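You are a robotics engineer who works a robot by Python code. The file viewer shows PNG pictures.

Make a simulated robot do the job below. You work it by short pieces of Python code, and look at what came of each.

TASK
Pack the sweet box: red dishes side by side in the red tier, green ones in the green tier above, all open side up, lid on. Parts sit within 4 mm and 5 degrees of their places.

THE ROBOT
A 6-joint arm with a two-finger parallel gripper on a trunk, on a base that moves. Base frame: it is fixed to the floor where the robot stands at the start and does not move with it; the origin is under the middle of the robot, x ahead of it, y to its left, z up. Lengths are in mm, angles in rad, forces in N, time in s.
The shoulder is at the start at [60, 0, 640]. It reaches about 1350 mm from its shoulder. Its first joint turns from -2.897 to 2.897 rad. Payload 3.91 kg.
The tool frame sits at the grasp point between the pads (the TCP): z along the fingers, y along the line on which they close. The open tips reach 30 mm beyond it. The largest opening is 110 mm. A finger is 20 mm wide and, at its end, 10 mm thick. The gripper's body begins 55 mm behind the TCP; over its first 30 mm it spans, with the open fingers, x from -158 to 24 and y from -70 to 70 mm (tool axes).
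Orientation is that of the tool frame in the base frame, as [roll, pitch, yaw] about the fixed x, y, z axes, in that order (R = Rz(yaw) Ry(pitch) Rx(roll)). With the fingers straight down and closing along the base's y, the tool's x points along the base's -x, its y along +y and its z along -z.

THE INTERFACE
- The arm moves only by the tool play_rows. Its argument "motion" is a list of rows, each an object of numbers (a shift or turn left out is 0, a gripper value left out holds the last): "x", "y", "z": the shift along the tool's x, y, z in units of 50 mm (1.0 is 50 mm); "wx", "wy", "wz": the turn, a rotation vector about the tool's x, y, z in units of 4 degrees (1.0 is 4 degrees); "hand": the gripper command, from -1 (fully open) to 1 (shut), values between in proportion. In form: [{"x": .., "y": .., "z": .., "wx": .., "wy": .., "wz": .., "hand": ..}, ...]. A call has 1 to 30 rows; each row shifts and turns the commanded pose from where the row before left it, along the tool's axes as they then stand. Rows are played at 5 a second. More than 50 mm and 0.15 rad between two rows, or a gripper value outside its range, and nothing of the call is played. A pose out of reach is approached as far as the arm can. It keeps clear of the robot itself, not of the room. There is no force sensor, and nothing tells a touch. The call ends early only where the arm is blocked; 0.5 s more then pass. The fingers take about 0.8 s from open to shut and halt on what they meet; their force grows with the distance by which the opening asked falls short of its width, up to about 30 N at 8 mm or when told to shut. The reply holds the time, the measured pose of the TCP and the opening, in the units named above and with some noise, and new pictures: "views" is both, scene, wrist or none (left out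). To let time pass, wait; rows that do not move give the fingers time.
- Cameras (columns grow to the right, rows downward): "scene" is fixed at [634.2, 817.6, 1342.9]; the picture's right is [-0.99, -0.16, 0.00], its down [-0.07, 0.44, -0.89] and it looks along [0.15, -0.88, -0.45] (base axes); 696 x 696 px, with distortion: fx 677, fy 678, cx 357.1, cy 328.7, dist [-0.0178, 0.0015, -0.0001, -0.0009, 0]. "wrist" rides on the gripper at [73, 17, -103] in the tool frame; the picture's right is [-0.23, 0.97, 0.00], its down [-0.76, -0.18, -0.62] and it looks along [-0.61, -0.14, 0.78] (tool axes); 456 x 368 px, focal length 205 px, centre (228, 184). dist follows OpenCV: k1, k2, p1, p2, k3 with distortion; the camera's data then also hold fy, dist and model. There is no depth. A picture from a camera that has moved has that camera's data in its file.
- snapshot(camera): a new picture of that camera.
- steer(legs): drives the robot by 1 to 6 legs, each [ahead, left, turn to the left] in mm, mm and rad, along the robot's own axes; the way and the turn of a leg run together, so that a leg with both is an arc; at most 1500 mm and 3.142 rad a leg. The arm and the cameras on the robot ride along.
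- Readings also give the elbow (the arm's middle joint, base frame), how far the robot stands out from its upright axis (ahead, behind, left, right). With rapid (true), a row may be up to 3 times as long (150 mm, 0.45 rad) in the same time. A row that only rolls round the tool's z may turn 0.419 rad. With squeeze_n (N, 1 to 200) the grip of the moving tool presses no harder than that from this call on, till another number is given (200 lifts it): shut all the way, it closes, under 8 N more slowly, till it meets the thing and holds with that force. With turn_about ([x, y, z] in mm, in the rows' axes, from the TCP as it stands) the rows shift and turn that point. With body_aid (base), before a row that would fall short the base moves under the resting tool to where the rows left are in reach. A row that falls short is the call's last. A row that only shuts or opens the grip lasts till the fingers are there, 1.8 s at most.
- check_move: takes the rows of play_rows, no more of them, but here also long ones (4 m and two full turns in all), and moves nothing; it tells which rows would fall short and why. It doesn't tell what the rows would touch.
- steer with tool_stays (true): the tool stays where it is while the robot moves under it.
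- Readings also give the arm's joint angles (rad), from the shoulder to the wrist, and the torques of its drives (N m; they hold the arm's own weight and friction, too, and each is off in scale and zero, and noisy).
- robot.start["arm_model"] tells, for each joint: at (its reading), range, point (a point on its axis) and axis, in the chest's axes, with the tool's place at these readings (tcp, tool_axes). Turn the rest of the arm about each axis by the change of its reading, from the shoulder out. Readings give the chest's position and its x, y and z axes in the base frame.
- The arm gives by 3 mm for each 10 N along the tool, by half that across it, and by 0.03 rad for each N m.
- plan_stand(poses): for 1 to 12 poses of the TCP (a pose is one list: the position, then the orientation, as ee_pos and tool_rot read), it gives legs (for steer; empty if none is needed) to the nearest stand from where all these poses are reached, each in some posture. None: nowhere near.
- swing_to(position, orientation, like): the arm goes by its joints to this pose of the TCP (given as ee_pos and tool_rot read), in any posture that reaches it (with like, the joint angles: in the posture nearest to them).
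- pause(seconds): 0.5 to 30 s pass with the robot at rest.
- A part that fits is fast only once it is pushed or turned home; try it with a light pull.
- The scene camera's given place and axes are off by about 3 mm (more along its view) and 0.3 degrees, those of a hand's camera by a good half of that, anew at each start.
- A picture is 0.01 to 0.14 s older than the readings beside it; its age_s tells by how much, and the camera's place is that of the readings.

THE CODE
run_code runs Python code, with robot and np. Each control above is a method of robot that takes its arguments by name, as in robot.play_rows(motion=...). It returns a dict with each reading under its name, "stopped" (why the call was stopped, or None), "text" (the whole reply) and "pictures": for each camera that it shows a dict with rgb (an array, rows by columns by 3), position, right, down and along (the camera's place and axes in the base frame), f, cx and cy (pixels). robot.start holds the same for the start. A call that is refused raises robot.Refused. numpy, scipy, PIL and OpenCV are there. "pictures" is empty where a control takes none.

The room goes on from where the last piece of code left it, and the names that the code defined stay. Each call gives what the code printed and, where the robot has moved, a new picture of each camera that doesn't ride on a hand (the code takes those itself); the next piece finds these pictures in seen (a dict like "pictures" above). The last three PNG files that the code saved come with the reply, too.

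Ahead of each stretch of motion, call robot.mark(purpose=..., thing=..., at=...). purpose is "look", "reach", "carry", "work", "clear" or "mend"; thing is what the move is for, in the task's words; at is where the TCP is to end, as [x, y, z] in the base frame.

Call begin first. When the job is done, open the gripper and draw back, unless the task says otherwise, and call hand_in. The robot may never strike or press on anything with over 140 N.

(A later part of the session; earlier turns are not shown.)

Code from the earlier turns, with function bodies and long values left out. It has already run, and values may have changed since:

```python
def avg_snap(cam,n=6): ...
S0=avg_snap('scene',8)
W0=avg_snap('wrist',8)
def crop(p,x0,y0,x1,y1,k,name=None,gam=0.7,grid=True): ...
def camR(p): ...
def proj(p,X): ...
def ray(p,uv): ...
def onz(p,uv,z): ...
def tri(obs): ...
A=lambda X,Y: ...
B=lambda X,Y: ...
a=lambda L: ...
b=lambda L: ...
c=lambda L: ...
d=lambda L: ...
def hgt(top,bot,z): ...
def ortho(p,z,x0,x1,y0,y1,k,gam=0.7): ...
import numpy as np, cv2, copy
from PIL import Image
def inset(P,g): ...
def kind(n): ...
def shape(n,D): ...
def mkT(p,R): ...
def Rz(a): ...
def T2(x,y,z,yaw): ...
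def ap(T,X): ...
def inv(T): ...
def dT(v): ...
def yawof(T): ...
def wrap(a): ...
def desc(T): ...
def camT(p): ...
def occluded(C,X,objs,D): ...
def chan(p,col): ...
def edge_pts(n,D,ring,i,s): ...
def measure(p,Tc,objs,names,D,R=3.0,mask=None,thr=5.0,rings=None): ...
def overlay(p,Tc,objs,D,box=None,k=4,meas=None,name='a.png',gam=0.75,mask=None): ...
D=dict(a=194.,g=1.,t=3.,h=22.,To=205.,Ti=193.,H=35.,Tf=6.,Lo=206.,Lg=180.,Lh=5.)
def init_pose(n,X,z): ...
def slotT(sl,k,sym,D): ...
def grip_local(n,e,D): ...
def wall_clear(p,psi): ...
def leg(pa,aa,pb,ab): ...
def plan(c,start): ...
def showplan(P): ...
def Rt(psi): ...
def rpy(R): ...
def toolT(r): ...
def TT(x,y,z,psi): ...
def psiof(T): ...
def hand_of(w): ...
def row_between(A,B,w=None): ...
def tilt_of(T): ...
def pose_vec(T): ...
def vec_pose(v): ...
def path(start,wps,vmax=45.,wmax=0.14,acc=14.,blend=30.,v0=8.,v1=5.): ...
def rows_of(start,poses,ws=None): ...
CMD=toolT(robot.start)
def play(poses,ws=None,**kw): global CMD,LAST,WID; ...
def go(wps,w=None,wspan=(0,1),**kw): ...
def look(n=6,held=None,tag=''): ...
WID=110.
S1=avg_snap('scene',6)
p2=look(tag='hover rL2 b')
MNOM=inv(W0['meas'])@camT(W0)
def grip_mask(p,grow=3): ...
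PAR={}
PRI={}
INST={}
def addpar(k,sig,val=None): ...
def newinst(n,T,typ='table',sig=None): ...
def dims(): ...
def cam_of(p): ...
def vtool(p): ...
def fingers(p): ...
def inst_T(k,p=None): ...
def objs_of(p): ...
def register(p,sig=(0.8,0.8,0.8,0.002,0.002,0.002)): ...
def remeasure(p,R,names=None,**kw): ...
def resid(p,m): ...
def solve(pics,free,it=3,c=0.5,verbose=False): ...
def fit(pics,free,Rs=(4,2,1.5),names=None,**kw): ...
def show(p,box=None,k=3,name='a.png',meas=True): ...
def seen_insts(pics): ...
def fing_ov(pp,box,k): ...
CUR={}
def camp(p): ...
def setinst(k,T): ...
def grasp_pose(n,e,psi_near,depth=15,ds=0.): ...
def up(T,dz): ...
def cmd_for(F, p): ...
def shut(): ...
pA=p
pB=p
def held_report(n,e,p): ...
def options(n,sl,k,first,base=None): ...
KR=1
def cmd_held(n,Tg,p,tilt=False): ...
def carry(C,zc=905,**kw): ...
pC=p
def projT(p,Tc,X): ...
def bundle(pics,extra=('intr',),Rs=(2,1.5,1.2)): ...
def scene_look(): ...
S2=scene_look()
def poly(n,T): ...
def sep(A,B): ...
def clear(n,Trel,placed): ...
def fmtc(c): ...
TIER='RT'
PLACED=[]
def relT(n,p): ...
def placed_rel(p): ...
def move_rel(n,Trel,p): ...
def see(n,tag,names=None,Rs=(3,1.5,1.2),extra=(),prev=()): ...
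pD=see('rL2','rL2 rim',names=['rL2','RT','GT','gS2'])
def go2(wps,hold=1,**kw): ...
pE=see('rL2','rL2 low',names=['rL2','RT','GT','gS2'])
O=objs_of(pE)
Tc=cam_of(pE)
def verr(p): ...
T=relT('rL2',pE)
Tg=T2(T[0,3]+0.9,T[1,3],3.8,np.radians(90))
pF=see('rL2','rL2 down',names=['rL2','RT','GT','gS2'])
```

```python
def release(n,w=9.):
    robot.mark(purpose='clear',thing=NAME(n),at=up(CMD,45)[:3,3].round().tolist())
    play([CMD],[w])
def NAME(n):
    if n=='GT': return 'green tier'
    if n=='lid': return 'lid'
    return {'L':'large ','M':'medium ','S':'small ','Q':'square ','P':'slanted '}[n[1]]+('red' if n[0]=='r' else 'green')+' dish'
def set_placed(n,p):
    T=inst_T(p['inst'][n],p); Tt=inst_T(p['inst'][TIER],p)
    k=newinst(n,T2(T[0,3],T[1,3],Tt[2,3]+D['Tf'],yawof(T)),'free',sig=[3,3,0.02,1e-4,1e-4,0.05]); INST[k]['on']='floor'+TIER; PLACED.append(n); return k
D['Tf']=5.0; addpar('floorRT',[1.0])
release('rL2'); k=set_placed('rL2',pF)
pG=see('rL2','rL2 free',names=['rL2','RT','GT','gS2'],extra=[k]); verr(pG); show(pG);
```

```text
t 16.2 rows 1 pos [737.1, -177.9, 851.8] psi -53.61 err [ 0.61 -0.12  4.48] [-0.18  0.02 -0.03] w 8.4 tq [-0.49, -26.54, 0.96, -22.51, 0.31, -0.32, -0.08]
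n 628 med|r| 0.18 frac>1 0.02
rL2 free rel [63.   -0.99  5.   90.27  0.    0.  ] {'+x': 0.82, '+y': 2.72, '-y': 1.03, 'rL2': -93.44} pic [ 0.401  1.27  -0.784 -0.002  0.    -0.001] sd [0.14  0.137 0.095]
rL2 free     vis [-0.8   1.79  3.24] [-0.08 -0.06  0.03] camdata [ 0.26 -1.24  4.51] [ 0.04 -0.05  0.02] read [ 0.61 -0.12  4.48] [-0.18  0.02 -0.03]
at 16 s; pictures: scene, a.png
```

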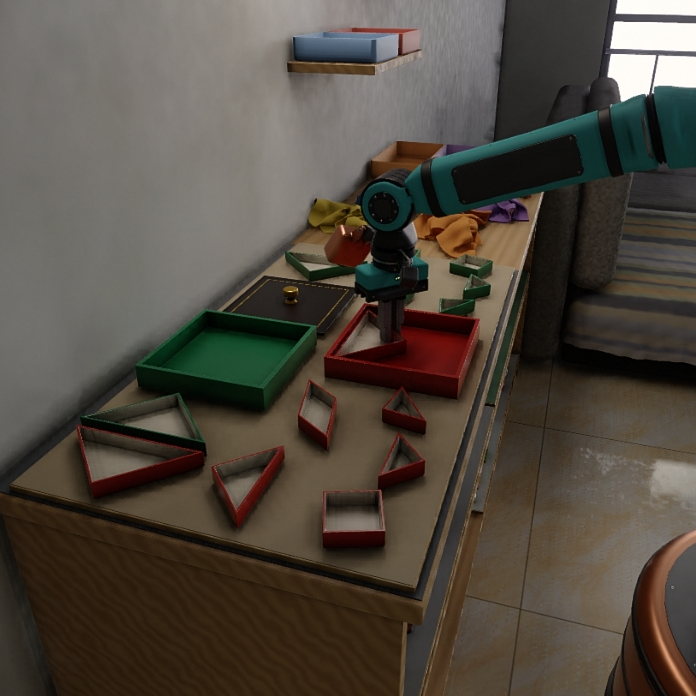

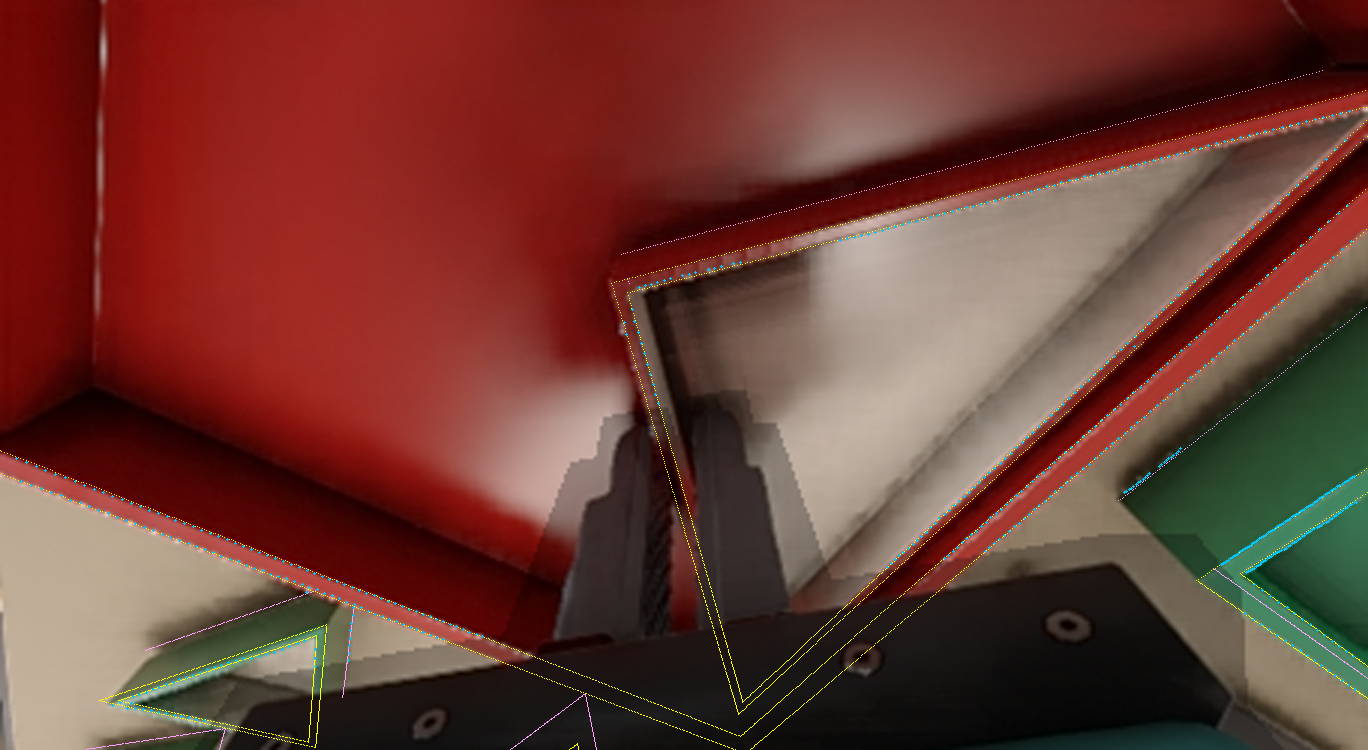

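```python
a1=np.hstack([crop(pF,195,75,255,155,10,grid=False),crop(pG,195,75,255,155,10,grid=False)])
a2=np.hstack([show(pF,(195,75,255,155),10,None),show(pG,(195,75,255,155),10,None)])
Image.fromarray(np.vstack([a1,a2])).save('a.png')
def fing_scene(s,p,k=12):
    F=fingers(p); Tc=cam_of(S0); u0=projT(s,Tc,ap(F,[0,0,15]))[0].astype(int); box=(u0[0]-20,u0[1]-25,u0[0]+20,u0[1]+25)
    c=crop(s,*box,k,grid=False,gam=0.55); w=p['width']/2
    for sg in(1,-1):
        Q=np.array([(10,w,30),(-10,w,30),(-10,w+10,30),(10,w+10,30)])*[1,sg,1]
        u=((projT(s,Tc,ap(F,Q))-box[:2])*k).astype(np.int32); cv2.polylines(c,[u],True,(255,255,0),1)
    return c
Image.fromarray(np.hstack([fing_scene(S0,W0),fing_scene(S1,p2),fing_scene(S2,pC)])).save('b.png')
```

```text
at 16 s; pictures: a.png, b.png
```

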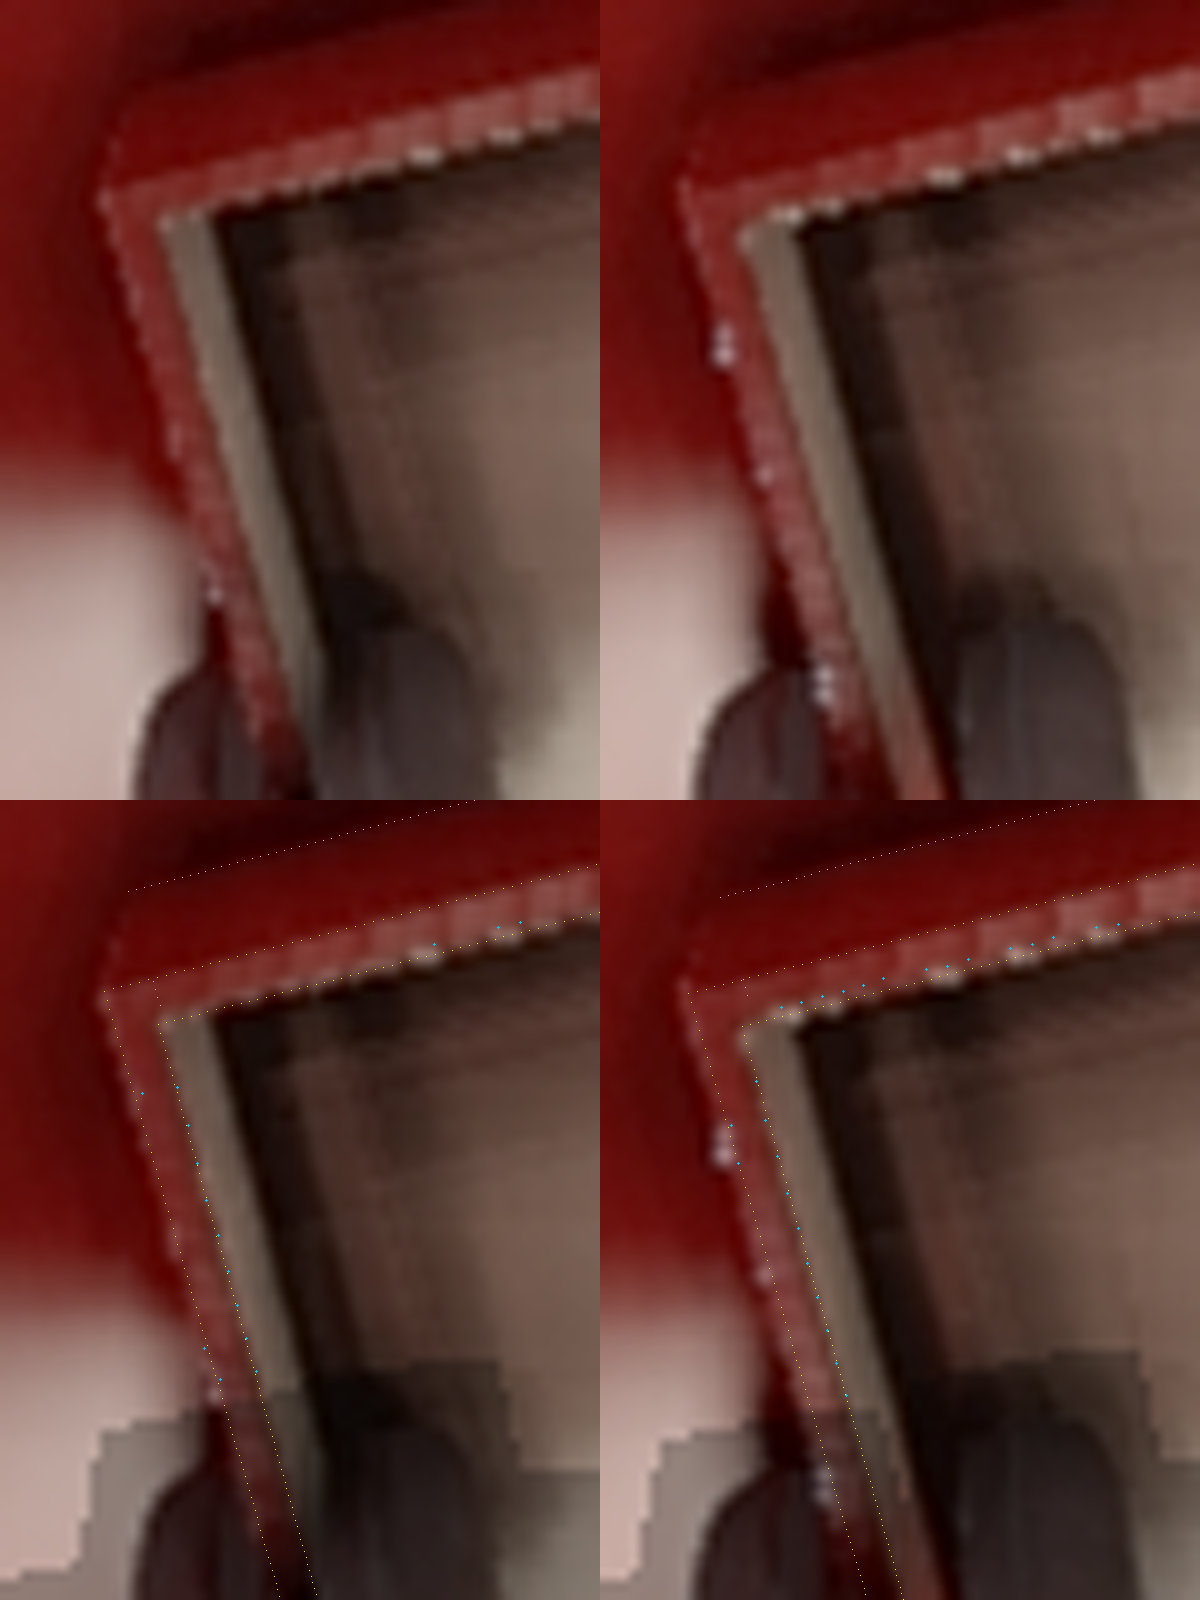

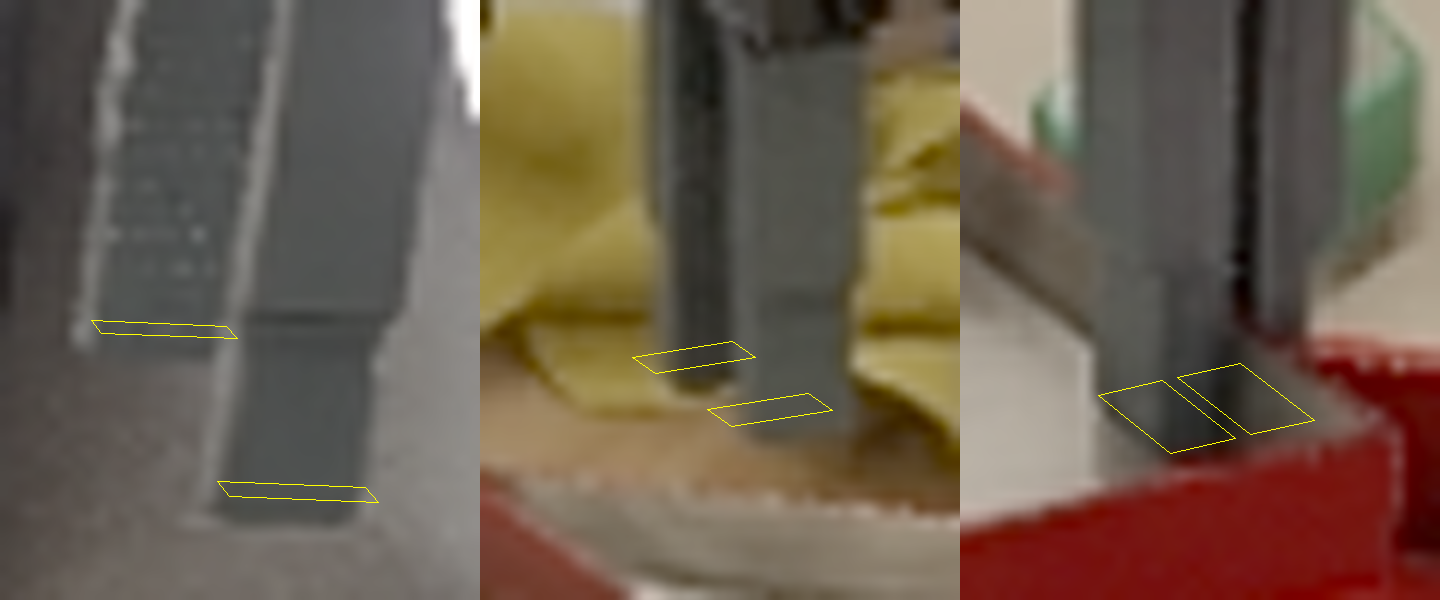

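```python
TOFF=mkT([-2,0,4.5],np.eye(3)); TOFF_INV=inv(TOFF)
def placed_rel(p,n=None): return {m:relT(m,p) for m in PLACED if m!=n}
def see(n,tag,names=None,Rs=(3,1.5,1.2),extra=()):
    p=register(look(tag=tag),sig=(1.5,1.5,1.5,.003,.003,.003))
    names=names or [n,TIER]+[m for m in PLACED if m!=n]
    sd=fit([p],[p['key']]+list(extra),Rs=Rs,names=names)
    if n:
        T=relT(n,p); print(tag,'rel',desc(T),fmtc(clear(n,T,placed_rel(p,n))),'pic',PAR[p['key']],'sd',sd[p['key']][:3])
    return p
def reach(n,e,psi,w=18.,hov=42.,zc=900.,depth=14,ds=0.):
    G=grasp_pose(n,e,np.radians(psi),depth,ds); H=up(G,hov); A=CMD.copy(); zc=max(zc,H[2,3]+4)
    robot.mark(purpose='reach',thing=NAME(n),at=G[:3,3].round().tolist())
    w2=H.copy(); w2[2,3]=zc+6
    wps=[up(A,zc-A[2,3]),w2,H]
    ps=path(CMD,wps,blend=22); f=np.clip(np.array([(q[2,3]>zc-14 or i>5)*(i-2)/(len(ps)-5) for i,q in enumerate(ps)]),0,1)
    return play(ps,list(WID+(w-WID)*f))
reach('rL1',2,-144)
p=register(look(tag='hover rL1'),sig=(1.5,1.5,1.5,.003,.003,.003)); pH=p
show(p,meas=False);
```

```text
t 20.6 rows 16 pos [994.9, 237.8, 887.5] psi -143.56 err [-1.27  2.67 -0.38] [-0.05  0.01  0.15] w 17.3 tq [0.5, -45.18, 1.08, -25.77, 0.12, 0.08, -0.1]
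at 21 s; pictures: scene, a.png
```

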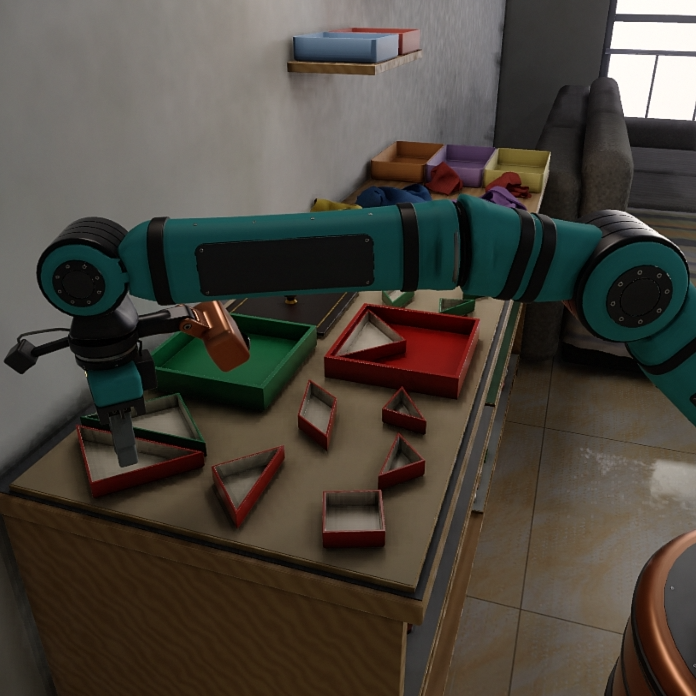

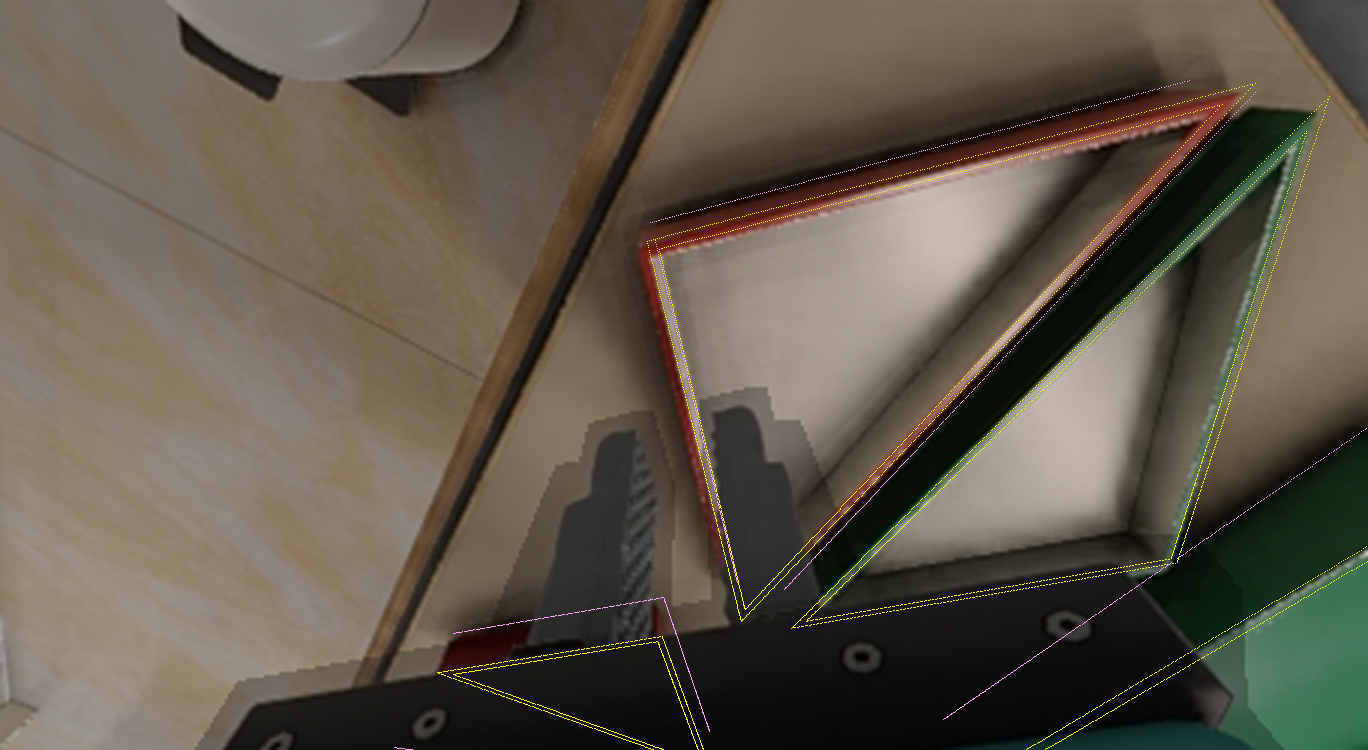

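```python
pH['skip']=[n for n in CUR if n not in('rL1','gL1','GT')]
fit([pH],[pH['key']],Rs=(6,4,2,1.5),names=['rL1','gL1']); print(PAR[pH['key']])
for q in (pD,pE,pF,pG): q['skip']=[n for n in CUR if n not in('rL2','RT','GT','gS2')]
PRI['mount']=(np.array([0,0,-3.5,0,0,0]),np.array([1.5,1.5,1.5,.003,.003,.003]))
pics=[S0,W0,p2,pA,pC,pD,pE,pG,pH]
sd=bundle(pics,extra=('intr','floorRT')); D.update(dims()); verr(pH); show(pH);
```

```text
n 414 med|r| 0.43 frac>1 0.17
[ 0.776 -2.15  -0.553 -0.001  0.    -0.002]
n 6314 med|r| 0.17 frac>1 0.02
scene [ 1.067  2.285  0.406  0.001  0.004 -0.002] [1.887 1.549 2.441 0.001 0.001 0.001]
mount [ 0.677 -0.656 -4.539  0.001 -0.002  0.001] [0.78  1.023 1.143 0.002 0.002 0.002]
zt [809.422] [1.46]
dim [190.749   0.626   2.544  22.091 204.651 191.383  34.334 206.   ] [1.007 0.159 0.119 0.31  0.517 0.484 0.429 3.   ]
bias [-0.283 -0.177 -0.068 -0.204] [0.085 0.073 0.062 0.064]
intr [-0.    -0.    -0.215  0.057] [0.    0.    0.282 0.338]
floorRT [-0.026] [0.424]
start [ 0.277 -0.333  0.6    0.001 -0.001 -0.   ]
hover rL2 b [ 0.066  0.085 -0.741  0.    -0.002  0.002]
at rL2 open [ 0.213 -0.315  0.212 -0.    -0.002 -0.   ]
rL2 hover [-0.421 -0.42   0.253 -0.001  0.002 -0.001]
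rL2 rim [-0.085  0.242  0.339  0.001  0.001  0.   ]
rL2 low [-0.422  0.717 -0.52  -0.002  0.003 -0.001]
rL2 free [ 0.269  0.981 -0.789 -0.001 -0.    -0.   ]
hover rL1 [ 0.008 -1.2    0.237  0.001 -0.001 -0.001]
hover rL1    vis [ 0.41  0.06 -0.29] [-0.07  0.05  0.17] camdata [-1.35  1.47  0.94] [ 0.09 -0.09  0.24] read [-1.27  2.67 -0.38] [-0.05  0.01  0.15]
at 21 s; pictures: a.png
```

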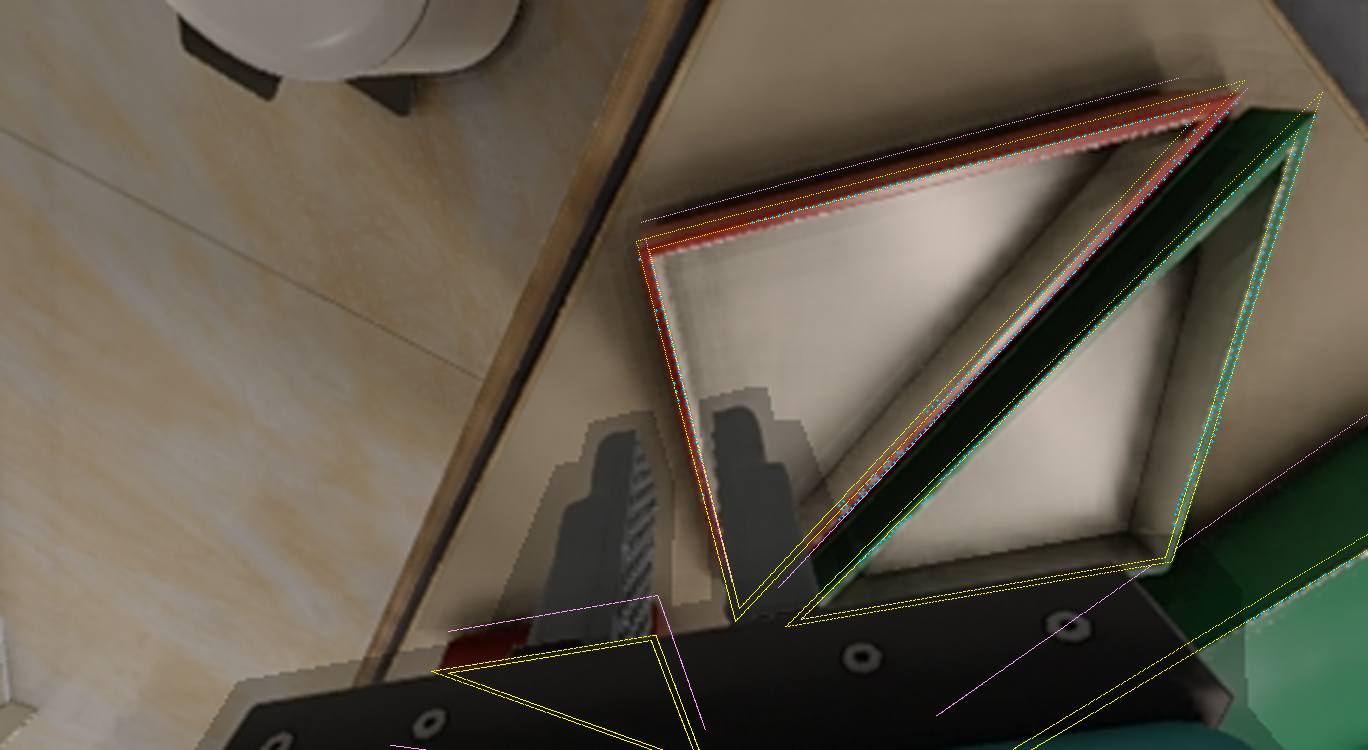

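```python
MODE=['chroma']
def chan(p,col):
    im=np.asarray(p['rgb'],np.float32)
    if col=='l': return im.mean(2)
    if MODE[0]=='chroma':
        return (0.5*(im[...,1]+im[...,2])-0.85*im[...,0]) if col=='r' else 1.5*(im[...,0]-im[...,1])
    return 0.5*(im[...,1]+im[...,2])-0.25*im[...,0] if col=='r' else im[...,0]-0.3*im[...,1]
def nrm(x): return np.clip((x-np.percentile(x,0.5))/(np.percentile(x,99.5)-np.percentile(x,0.5))*255,0,255).astype(np.uint8)
Image.fromarray(cv2.resize(np.vstack([np.hstack([nrm(chan(pH,'r'))[:220,190:],nrm(chan(pH,'g'))[:220,190:]]),np.hstack([nrm(chan(pG,'r'))[:220,190:],nrm(chan(pA,'r'))[:220,190:]])]),None,fx=3,fy=3,interpolation=cv2.INTER_CUBIC)).save('b.png')
PAR[pH['key']][:]=0
fit([pH],[pH['key'],CUR['rL1'],CUR['gL1']],Rs=(7,5,3,1.5),names=['rL1','gL1'])
PAR['bias'][:]=0
sd=bundle(pics,extra=('intr','floorRT'),Rs=(3,2,1.5,1.2)); D.update(dims()); verr(pH); show(pH);
```

```text
n 496 med|r| 0.26 frac>1 0.11
n 7306 med|r| 0.17 frac>1 0.01
scene [ 1.68   1.748  0.271  0.     0.004 -0.005] [1.899 1.57  2.464 0.001 0.001 0.001]
mount [-0.58  -0.503 -4.057  0.001 -0.001  0.001] [0.788 1.026 1.145 0.002 0.002 0.002]
zt [811.101] [1.477]
dim [192.818   1.265   2.098  20.702 203.667 190.923  32.385 206.   ] [0.99  0.159 0.13  0.377 0.517 0.485 0.511 3.   ]
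bias [0.234 0.291 0.553 0.63 ] [0.089 0.08  0.062 0.071]
intr [-0.    -0.     0.008  0.141] [0.    0.    0.284 0.341]
floorRT [0.107] [0.43]
start [ 0.262 -0.097  0.429  0.001 -0.001  0.   ]
hover rL2 b [-0.062  0.191 -0.244  0.001 -0.001 -0.   ]
at rL2 open [ 0.128 -0.201  0.625 -0.001 -0.    -0.   ]
rL2 hover [-0.193 -0.959 -0.09  -0.     0.002 -0.   ]
rL2 rim [ 0.149 -0.125  0.083  0.     0.001  0.   ]
rL2 low [-0.714  0.493 -0.361 -0.001  0.001 -0.001]
rL2 free [ 0.056  0.778 -0.654  0.    -0.    -0.001]
hover rL1 [ 1.003  0.026 -0.385 -0.    -0.001 -0.   ]
hover rL1    vis [ 0.57  2.13 -1.18] [-0.   -0.07  0.11] camdata [-1.35  1.47  0.94] [ 0.09 -0.09  0.24] read [-1.27  2.67 -0.38] [-0.05  0.01  0.15]
at 21 s; pictures: b.png, a.png
```

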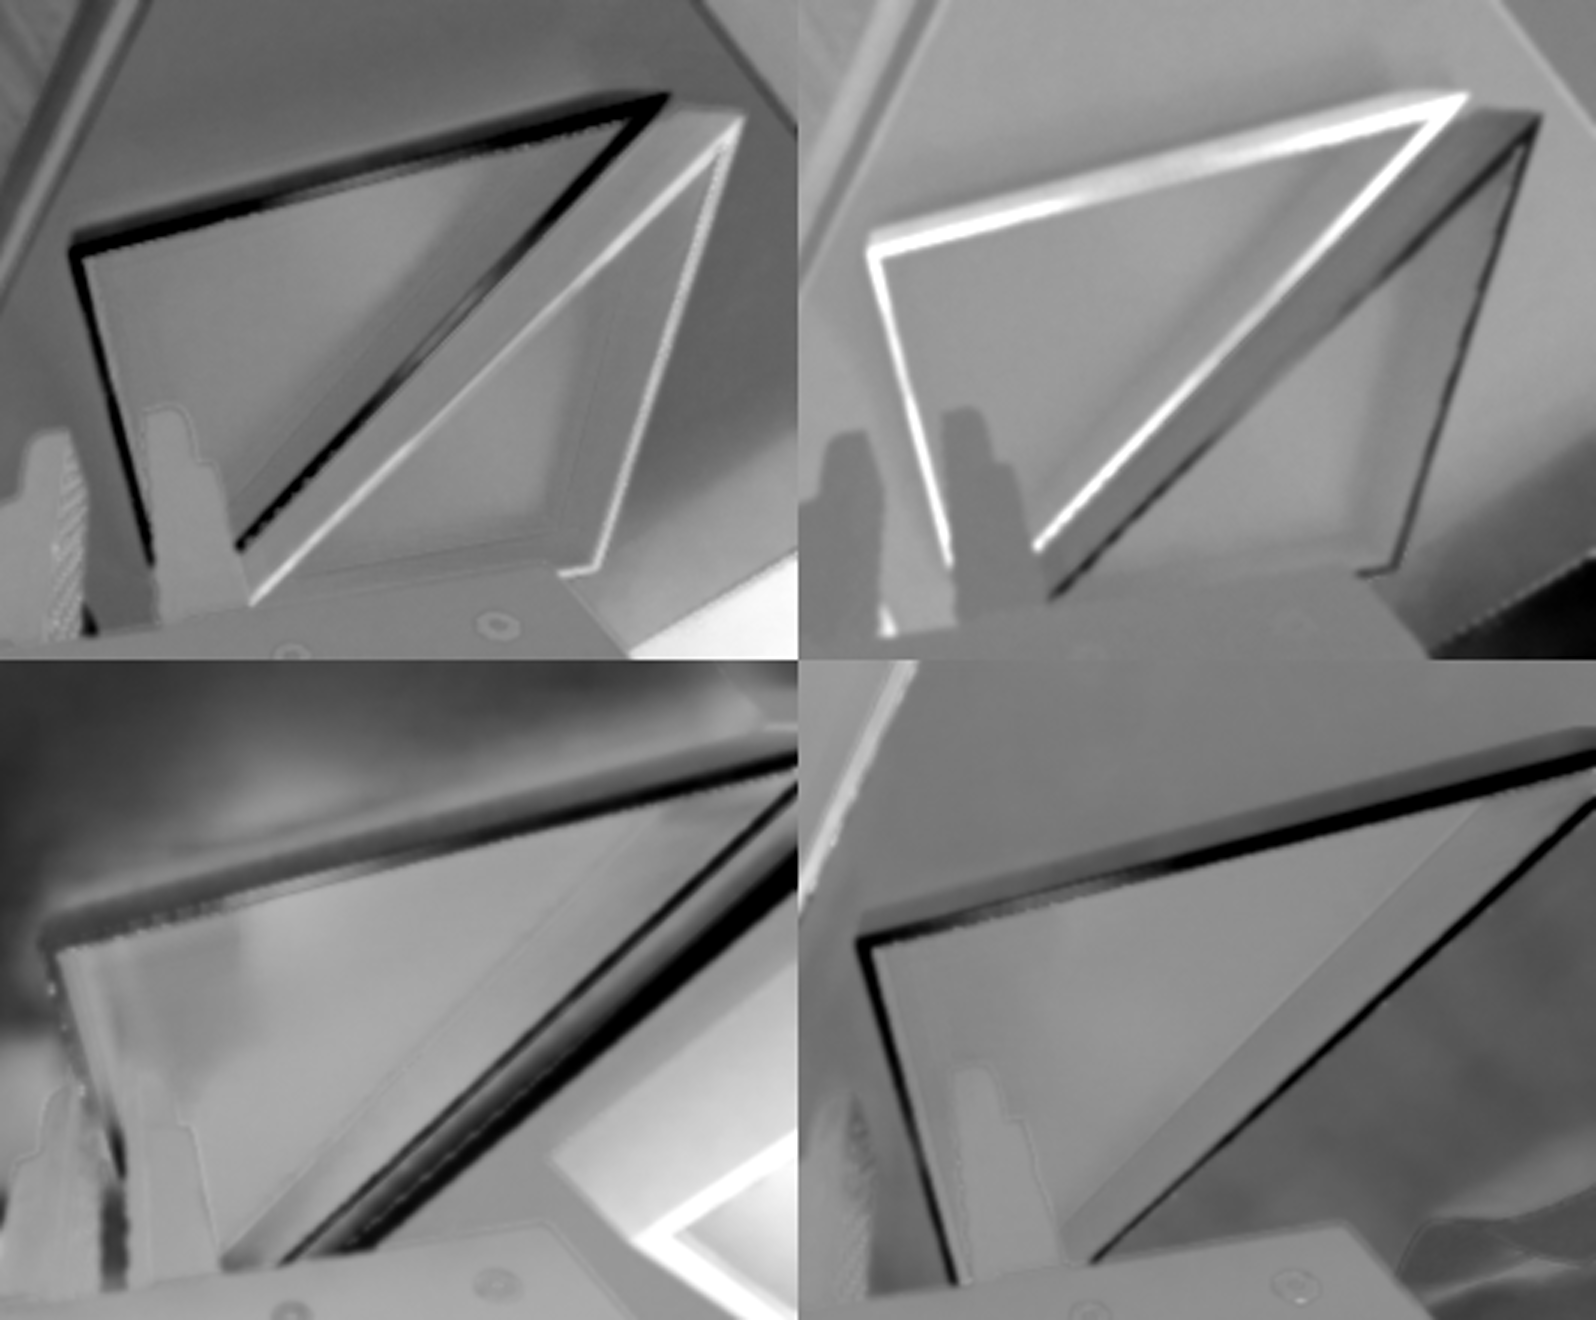

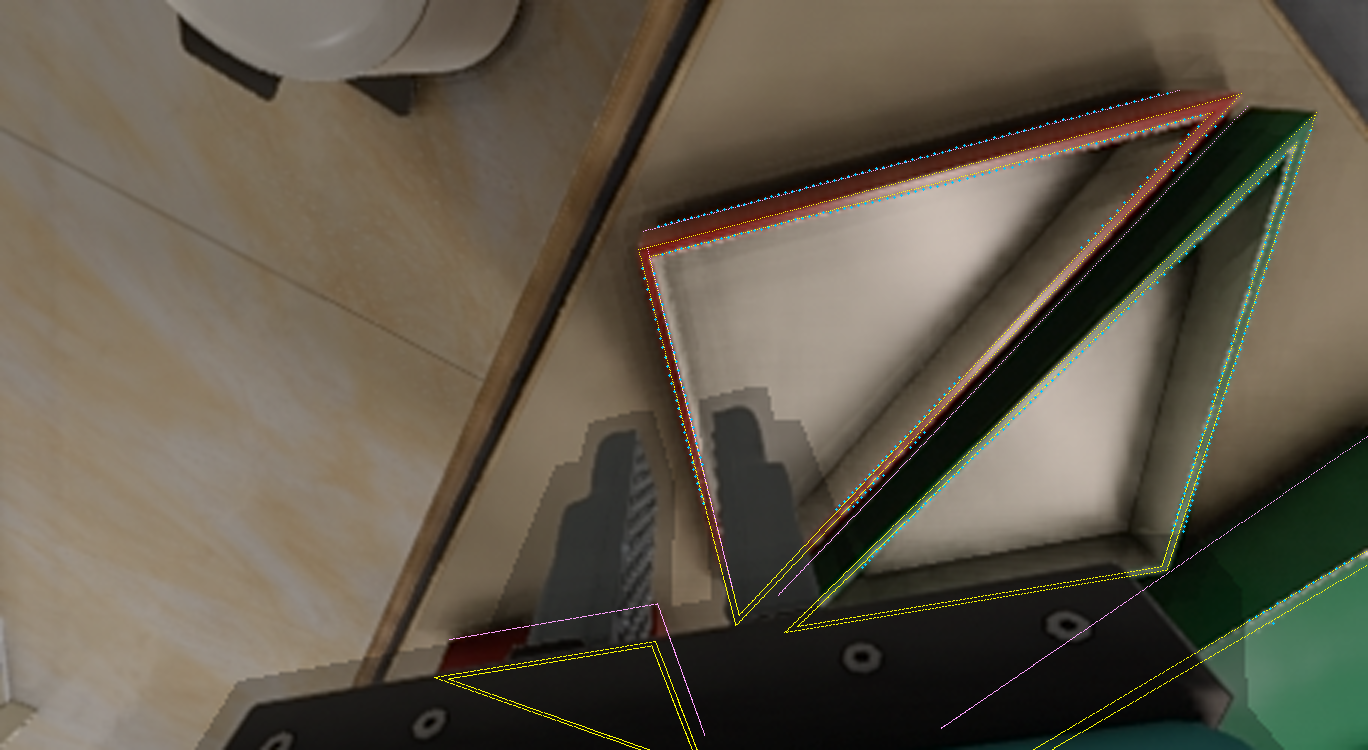

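```python
def chan(p,col):
    im=np.asarray(p['rgb'],np.float32)
    if col=='l': return im.mean(2)
    if MODE[0]=='chroma': return (im[...,1]-0.97*im[...,0]) if col=='r' else 1.5*(im[...,0]-im[...,1])
    return 0.5*(im[...,1]+im[...,2])-0.25*im[...,0] if col=='r' else im[...,0]-0.3*im[...,1]
PRI['dim']=(np.array([191,0.8,2.5,22,205,191,34,206.]),np.array([2,0.5,0.08,1,3,3,2,3])); S0['wt']=0.3
sd=bundle(pics,extra=('intr','floorRT'),Rs=(2,1.5,1.2)); D.update(dims())
def near(n,p,r=210):
    c=fingers(p)[:2,3]; return [m for m in p['inst'] if np.linalg.norm(inst_T(p['inst'][m],p)[:2,3]-c)<r+(60 if kind(m)=='T' else 0)]
def grab(n,e,p,depth=14,ds=0.):
    G=grasp_pose(n,e,psiof(CMD),depth,ds); C=cmd_for(G,p); print('shift',(C[:3,3]-CMD[:3,3]).round(1),np.degrees(psiof(C)-psiof(CMD)).round(1))
    ps=path(CMD,[up(C,22),C],blend=10,vmax=25,acc=7,v0=6,v1=2)
    play(ps+[C,C],[None]*(len(ps)+1)+[0.])
    q=register(look(tag=n+' shut'),sig=(1.5,1.5,1.5,.003,.003,.003)); Tw=inst_T(CUR[n]); q['skip']=[m for m in CUR if m not in near(n,q)]
    oth=[m for m in near(n,q) if m!=n]
    try: fit([q],[q['key']],Rs=(3,1.5),names=oth)
    except Exception as ex: print('no neighbours',ex)
    k=newinst(n,inv(vtool(q))@Tw,'held',sig=[5,2,1.5,0.008,0.008,0.02]); q['inst'][n]=k
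    fit([q],[k],Rs=(5,3,1.5,1.2),names=[n]); held_report(n,e,q); verr(q); return q
pI=grab('rL1',2,pH); show(pI);
```

```text
n 7421 med|r| 0.16 frac>1 0.01
scene [ 1.563  1.48   0.848  0.     0.004 -0.005] [2.087 1.768 2.595 0.001 0.002 0.002]
mount [-0.448 -0.522 -4.042  0.001 -0.001  0.001] [0.854 1.054 1.161 0.002 0.002 0.002]
zt [810.996] [1.502]
dim [191.997   0.991   2.42   21.123 204.043 191.029  32.485 206.   ] [1.015 0.151 0.069 0.398 0.615 0.588 0.577 3.   ]
bias [0.113 0.081 0.522 0.438] [0.054 0.061 0.076 0.114]
intr [-0.    -0.     0.031  0.177] [0.    0.    0.284 0.341]
floorRT [0.195] [0.456]
start [ 0.182 -0.159  0.359  0.001 -0.001 -0.   ]
hover rL2 b [-0.138  0.33  -0.21  -0.    -0.     0.   ]
at rL2 open [ 0.105 -0.135  0.736 -0.001 -0.    -0.   ]
rL2 hover [-0.112 -0.913 -0.031  0.     0.003 -0.   ]
rL2 rim [ 0.182 -0.128  0.077  0.     0.001  0.001]
rL2 low [-0.614  0.529 -0.303 -0.001  0.002 -0.   ]
rL2 free [ 0.171  0.836 -0.59  -0.    -0.    -0.001]
hover rL1 [ 0.904 -0.24  -0.664 -0.    -0.     0.   ]
shift [ -1.3  -0.2 -38.3] -0.1
t 22.4 rows 7 pos [996.1, 235.1, 850.6] psi -143.56 err [1.21 0.16 1.03] [ 0.04 -0.16  0.16] w 2.2 tq [-0.3, -44.35, 1.11, -25.52, 0.28, 0.05, -0.04]
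n 141 med|r| 0.17 frac>1 0.00
n 351 med|r| 0.21 frac>1 0.00
rim point in finger frame [ 0.49 -1.26 16.93] depth 13.1 wall yaw 0.10 tilt [0.02 0.07]
rL1 shut     vis [ 1.8   0.05 -1.05] [ 0.09 -0.13  0.07] camdata [ 0.14 -0.89  0.98] [ 0.15 -0.25  0.11] read [1.21 0.16 1.03] [ 0.04 -0.16  0.16]
at 22 s; pictures: scene, a.png
```

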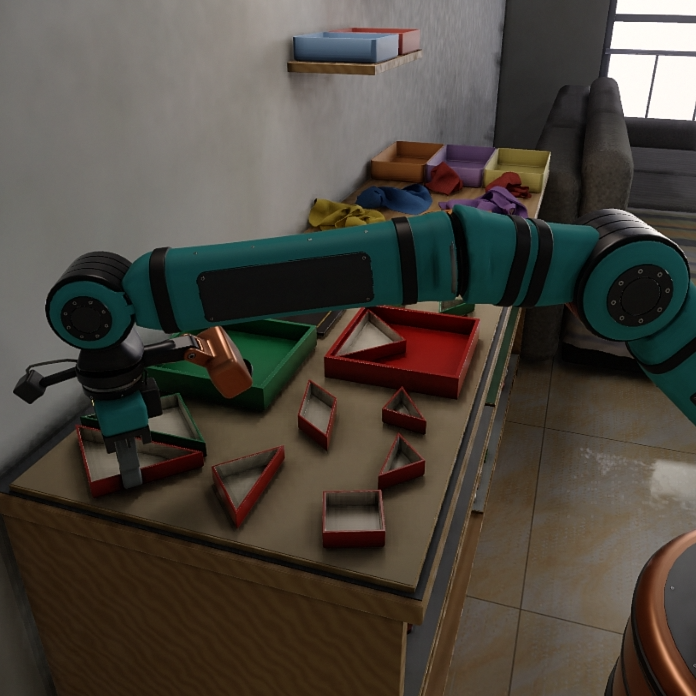

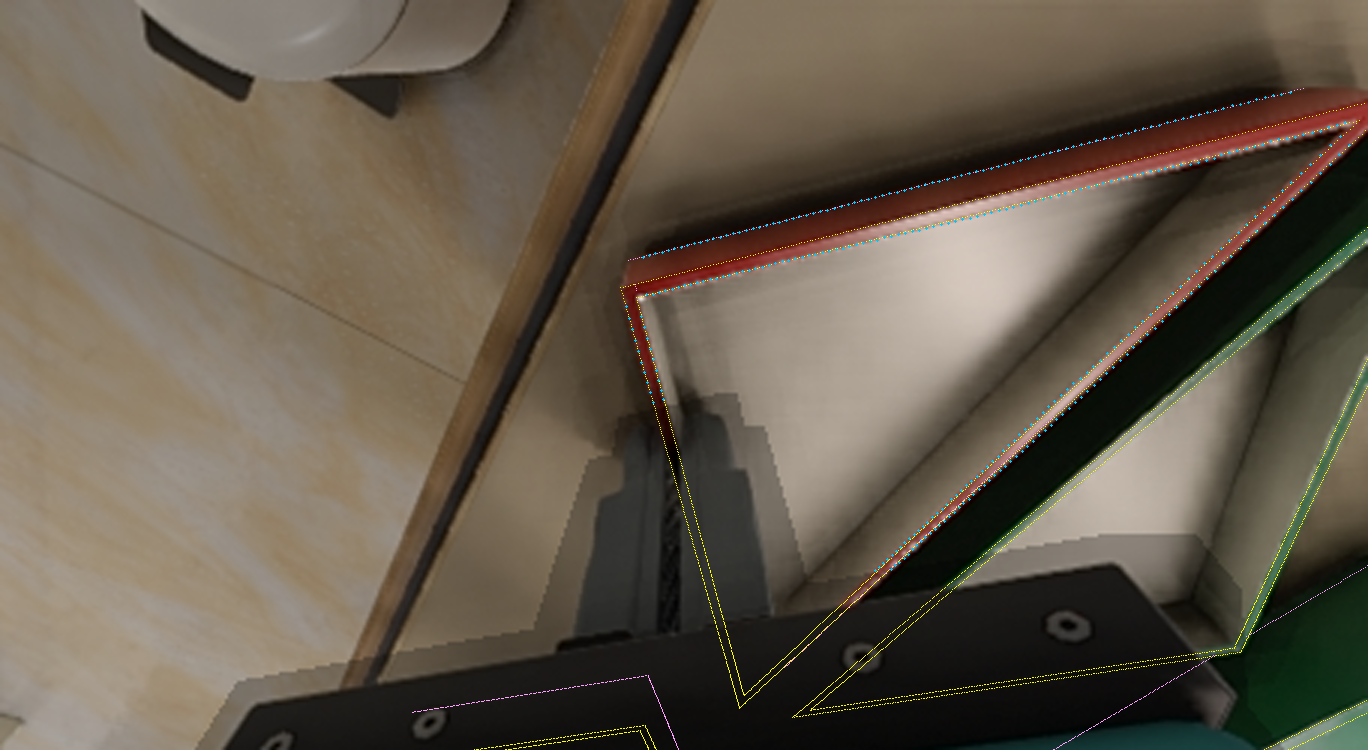

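```python
TOFF=mkT([-2,-1,4.5],np.eye(3)); TOFF_INV=inv(TOFF)
from scipy.optimize import minimize
def cur_placed(n=None):
    Ti=inv(inst_T(CUR[TIER])); return {m:Ti@inst_T(CUR[m]) for m in PLACED if m!=n}
def best_entry(n,Tn,placed,cap=3.0,pen=0.01,rot=0.2):
    x0=np.array([Tn[0,3],Tn[1,3],np.degrees(yawof(Tn))])
    def f(v):
        c=np.array(list(clear(n,T2(v[0],v[1],0,np.radians(v[2])),placed).values())+[cap])
        return np.log(np.exp(-6*c).sum())/6+pen*np.hypot(*(v[:2]-x0[:2]))+rot*0.1*(v[2]-x0[2])**2
    r=min((minimize(f,x0+d,method='Nelder-Mead',options=dict(xatol=.01,fatol=1e-4,initial_simplex=x0+d+np.vstack([np.zeros(3),np.diag([1,1,.4])]))) for d in([0,0,0],[1,1,0],[-1,-1,0])),key=lambda r:r.fun)
    return T2(r.x[0],r.x[1],Tn[2,3],np.radians(r.x[2]))
def atz(T,z): T=T.copy(); T[2,3]=z; return T
def carry_to(n,Te,p,zrel,zc=None,bias=(0,0,1.5)):
    Tg=inst_T(CUR[TIER])@atz(Te,zrel); Hf=inv(fingers(p))@inst_T(p['inst'][n],p); F=Tg@inv(Hf)
    v=pose_vec(F); v[4:]=0; Tl=vec_pose(v)@Hf; v[:3]+=Tg[:3,3]-Tl[:3,3]-np.array(bias); C=vec_pose(v)
    robot.mark(purpose='carry',thing=NAME(n),at=up(C,D['Tf']-zrel)[:3,3].round().tolist())
    zc=max(zc or 0,C[2,3]+16); A=CMD.copy()
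    ps=path(CMD,[atz(A,zc),atz(C,zc),C],blend=22,v1=3,acc=13); return play(ps+[C])
Tn=slotT('L2',KR,0,D); pl=cur_placed(); print('L1',desc(pl['rL2']),fmtc(clear('rL2',pl['rL2'],{})))
Te=best_entry('rL1',Tn,pl); print(desc(Tn),desc(Te),fmtc(clear('rL1',Te,pl)))
carry_to('rL1',Te,pI,D['H']+7,zc=905)
pJ=see('rL1','rL1 hover',Rs=(5,3,1.5,1.2)); verr(pJ); show(pJ);
```

```text
L1 [62.19 -0.73  5.19 90.08  0.    0.  ] {'+x': 2.18, '+y': 2.6, '-y': 1.22}
[ -0. -64.   5.   0.   0.   0.] [ -1.12 -63.72   5.     0.     0.     0.  ] {'+x': 3.03, '-x': 0.79, '-y': 0.78, 'rL2': 0.72}
t 27.2 rows 18 pos [669.3, -166.8, 889.0] psi -143.56 err [-0.36  2.52  1.91] [-0.17 -0.02  0.27] w 2.2 tq [-0.31, -24.11, 0.86, -25.77, 0.23, 0.08, -0.04]
n 962 med|r| 0.26 frac>1 0.01
rL1 hover rel [ -1.73 -62.89  37.48  -0.2    0.4   -0.23] {'+x': 3.75, '-x': 0.07, '-y': 1.29, 'rL2': 0.41} pic [ 1.4   -2.141 -1.393  0.004  0.    -0.001] sd [0.122 0.152 0.137]
rL1 hover    vis [-0.15  0.85 -0.23] [-0.21  0.24  0.3 ] camdata [-1.88  1.67  2.88] [-0.08 -0.04  0.31] read [-0.36  2.52  1.91] [-0.17 -0.02  0.27]
at 27 s; pictures: scene, a.png
```

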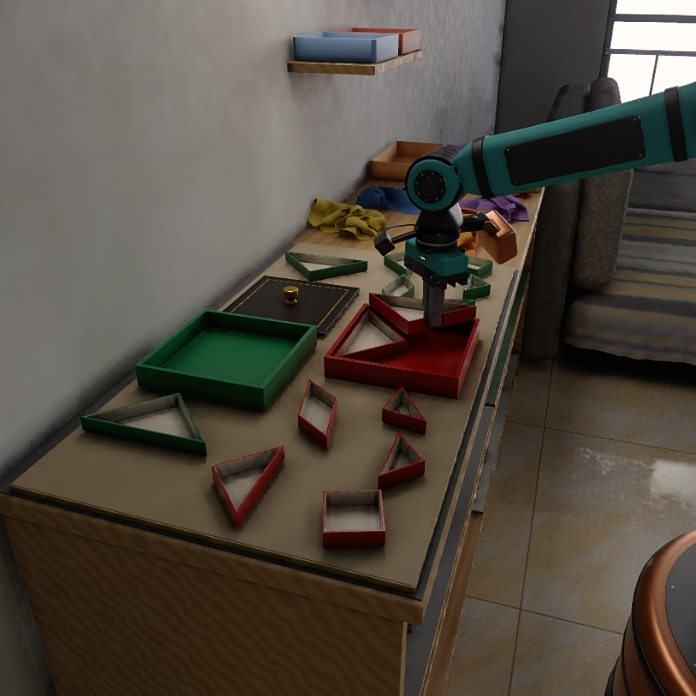

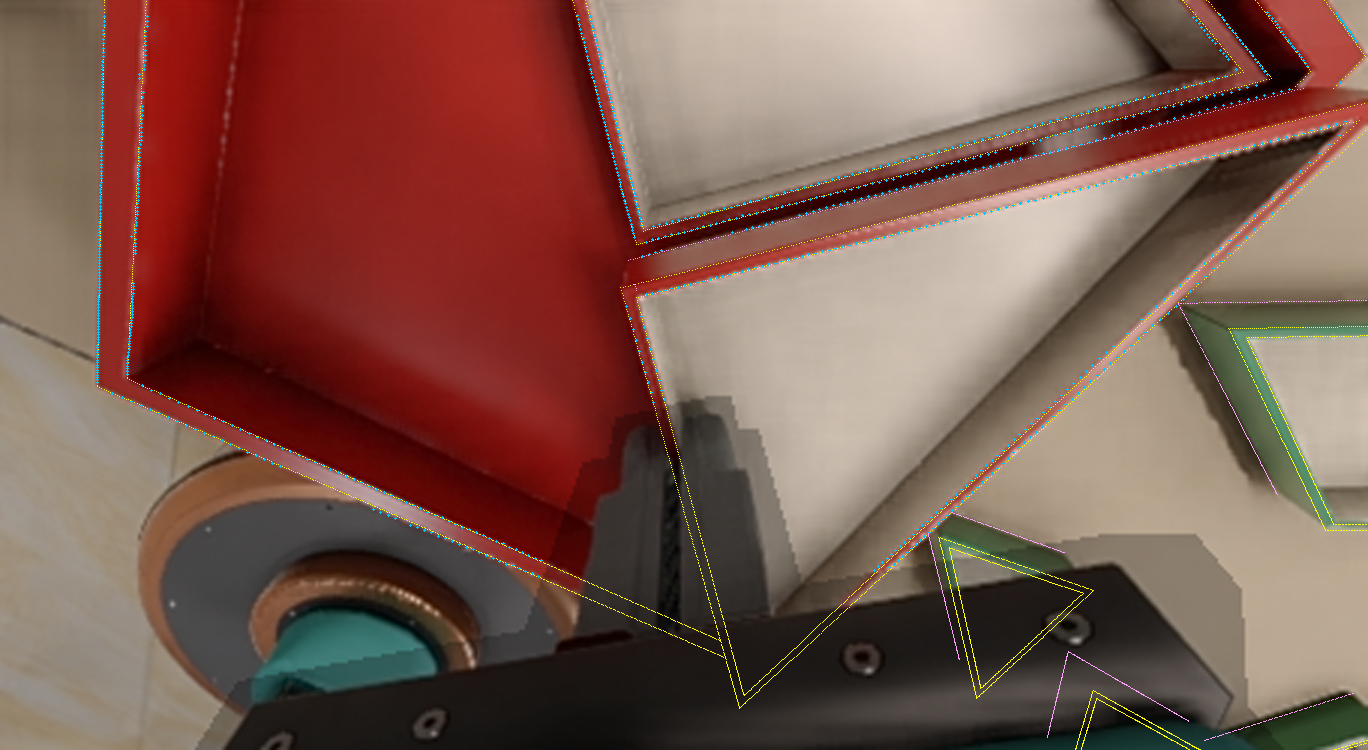

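```python
pJ['skip']=[n for n in CUR if n not in('rL1','rL2','RT','gP','gS2')]
pics=[S0,W0,p2,pA,pC,pD,pE,pG,pH,pI,pJ]
sd=bundle(pics,extra=('intr','floorRT'),Rs=(2,1.5,1.2)); D.update(dims())
def status(n,p):
    pl=placed_rel(p,n)
    for m,T in pl.items(): print('  ',m,desc(T)[:4],fmtc(clear(m,T,{k:v for k,v in pl.items() if k!=m})))
    if n: T=relT(n,p); print(n,desc(T),fmtc(clear(n,T,pl)))
status('rL1',pJ); held_report('rL1',2,pJ)
for m in pJ['ms']: print(m['n'],m['ring'],m['i'],len(m['s']),np.round(np.median(resid(pJ,m)),2),end=' | ')
Image.fromarray(np.vstack([crop(pJ,340,0,456,60,12,grid=False),show(pJ,(340,0,456,60),12,None)])).save('a.png')
```

```text
n 8985 med|r| 0.17 frac>1 0.01
scene [ 1.717  1.443  0.615  0.     0.003 -0.005] [1.98  1.702 2.208 0.001 0.002 0.001]
mount [-0.175 -0.835 -4.258  0.001 -0.001  0.001] [0.677 1.002 1.126 0.002 0.001 0.001]
zt [811.166] [1.463]
dim [191.548   0.914   2.448  20.995 204.269 191.211  32.38  206.   ] [0.891 0.144 0.065 0.363 0.488 0.471 0.498 3.   ]
bias [0.101 0.086 0.508 0.432] [0.051 0.055 0.075 0.111]
intr [-0.    -0.     0.044  0.101] [0.    0.    0.256 0.311]
floorRT [0.491] [0.339]
start [ 0.219 -0.127  0.515  0.002 -0.001 -0.   ]
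hover rL2 b [-0.305  0.511 -0.343 -0.    -0.     0.   ]
at rL2 open [-0.017  0.059  0.697 -0.001 -0.    -0.001]
rL2 hover [-0.191 -0.926  0.138  0.     0.003  0.   ]
rL2 rim [ 0.105 -0.133  0.243  0.     0.001  0.001]
rL2 low [-0.671  0.548 -0.104 -0.001  0.002 -0.   ]
rL2 free [ 0.108  0.897 -0.369  0.     0.    -0.001]
hover rL1 [ 0.63  -0.269 -0.685 -0.    -0.     0.   ]
rL1 shut [ 0.381  0.411 -0.325  0.001  0.     0.   ]
rL1 hover [ 0.739 -1.335 -1.146  0.001  0.    -0.001]
   rL2 [62.   -0.51  5.49 89.96] {'+x': 2.53, '+y': 2.57, '-y': 1.5}
rL1 [ -1.93 -62.51  37.45  -0.2    0.21  -0.12] {'+x': 4.07, '-x': 0.01, '-y': 1.76, 'rL2': 0.46}
rim point in finger frame [ 0.5  -0.3  17.28] depth 12.7 wall yaw 0.07 tilt [-0.13  0.  ]
rL1 top 0 72 0.15 | rL1 in 0 72 -0.25 | rL1 bot 1 75 -0.43 | rL1 in 1 96 0.08 | rL1 top 2 10 0.29 | rL1 in 2 9 0.09 | rL2 top 0 21 -0.13 | rL2 in 0 18 -0.61 | rL2 top 1 59 0.12 | rL2 in 1 53 0.15 | rL2 top 2 83 -0.19 | rL2 in 2 80 -0.21 | gP bot 1 22 0.81 | gP in 1 14 -0.02 | gP bot 2 26 0.28 | gP in 2 25 0.02 | gP top 3 3 -0.13 | gP in 3 2 -0.42 | gS2 bot 0 13 0.94 | gS2 in 0 2 0.08 | gS2 in 1 1 -0.06 | RT top 0 1 -0.05 | RT top 1 10 -0.02 | RT in 1 19 -0.12 | RT top 2 111 0.02 | RT in 2 92 -0.39 | RT top 3 44 -0.14 | RT in 3 53 0.18 |
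at 27 s; pictures: a.png
```

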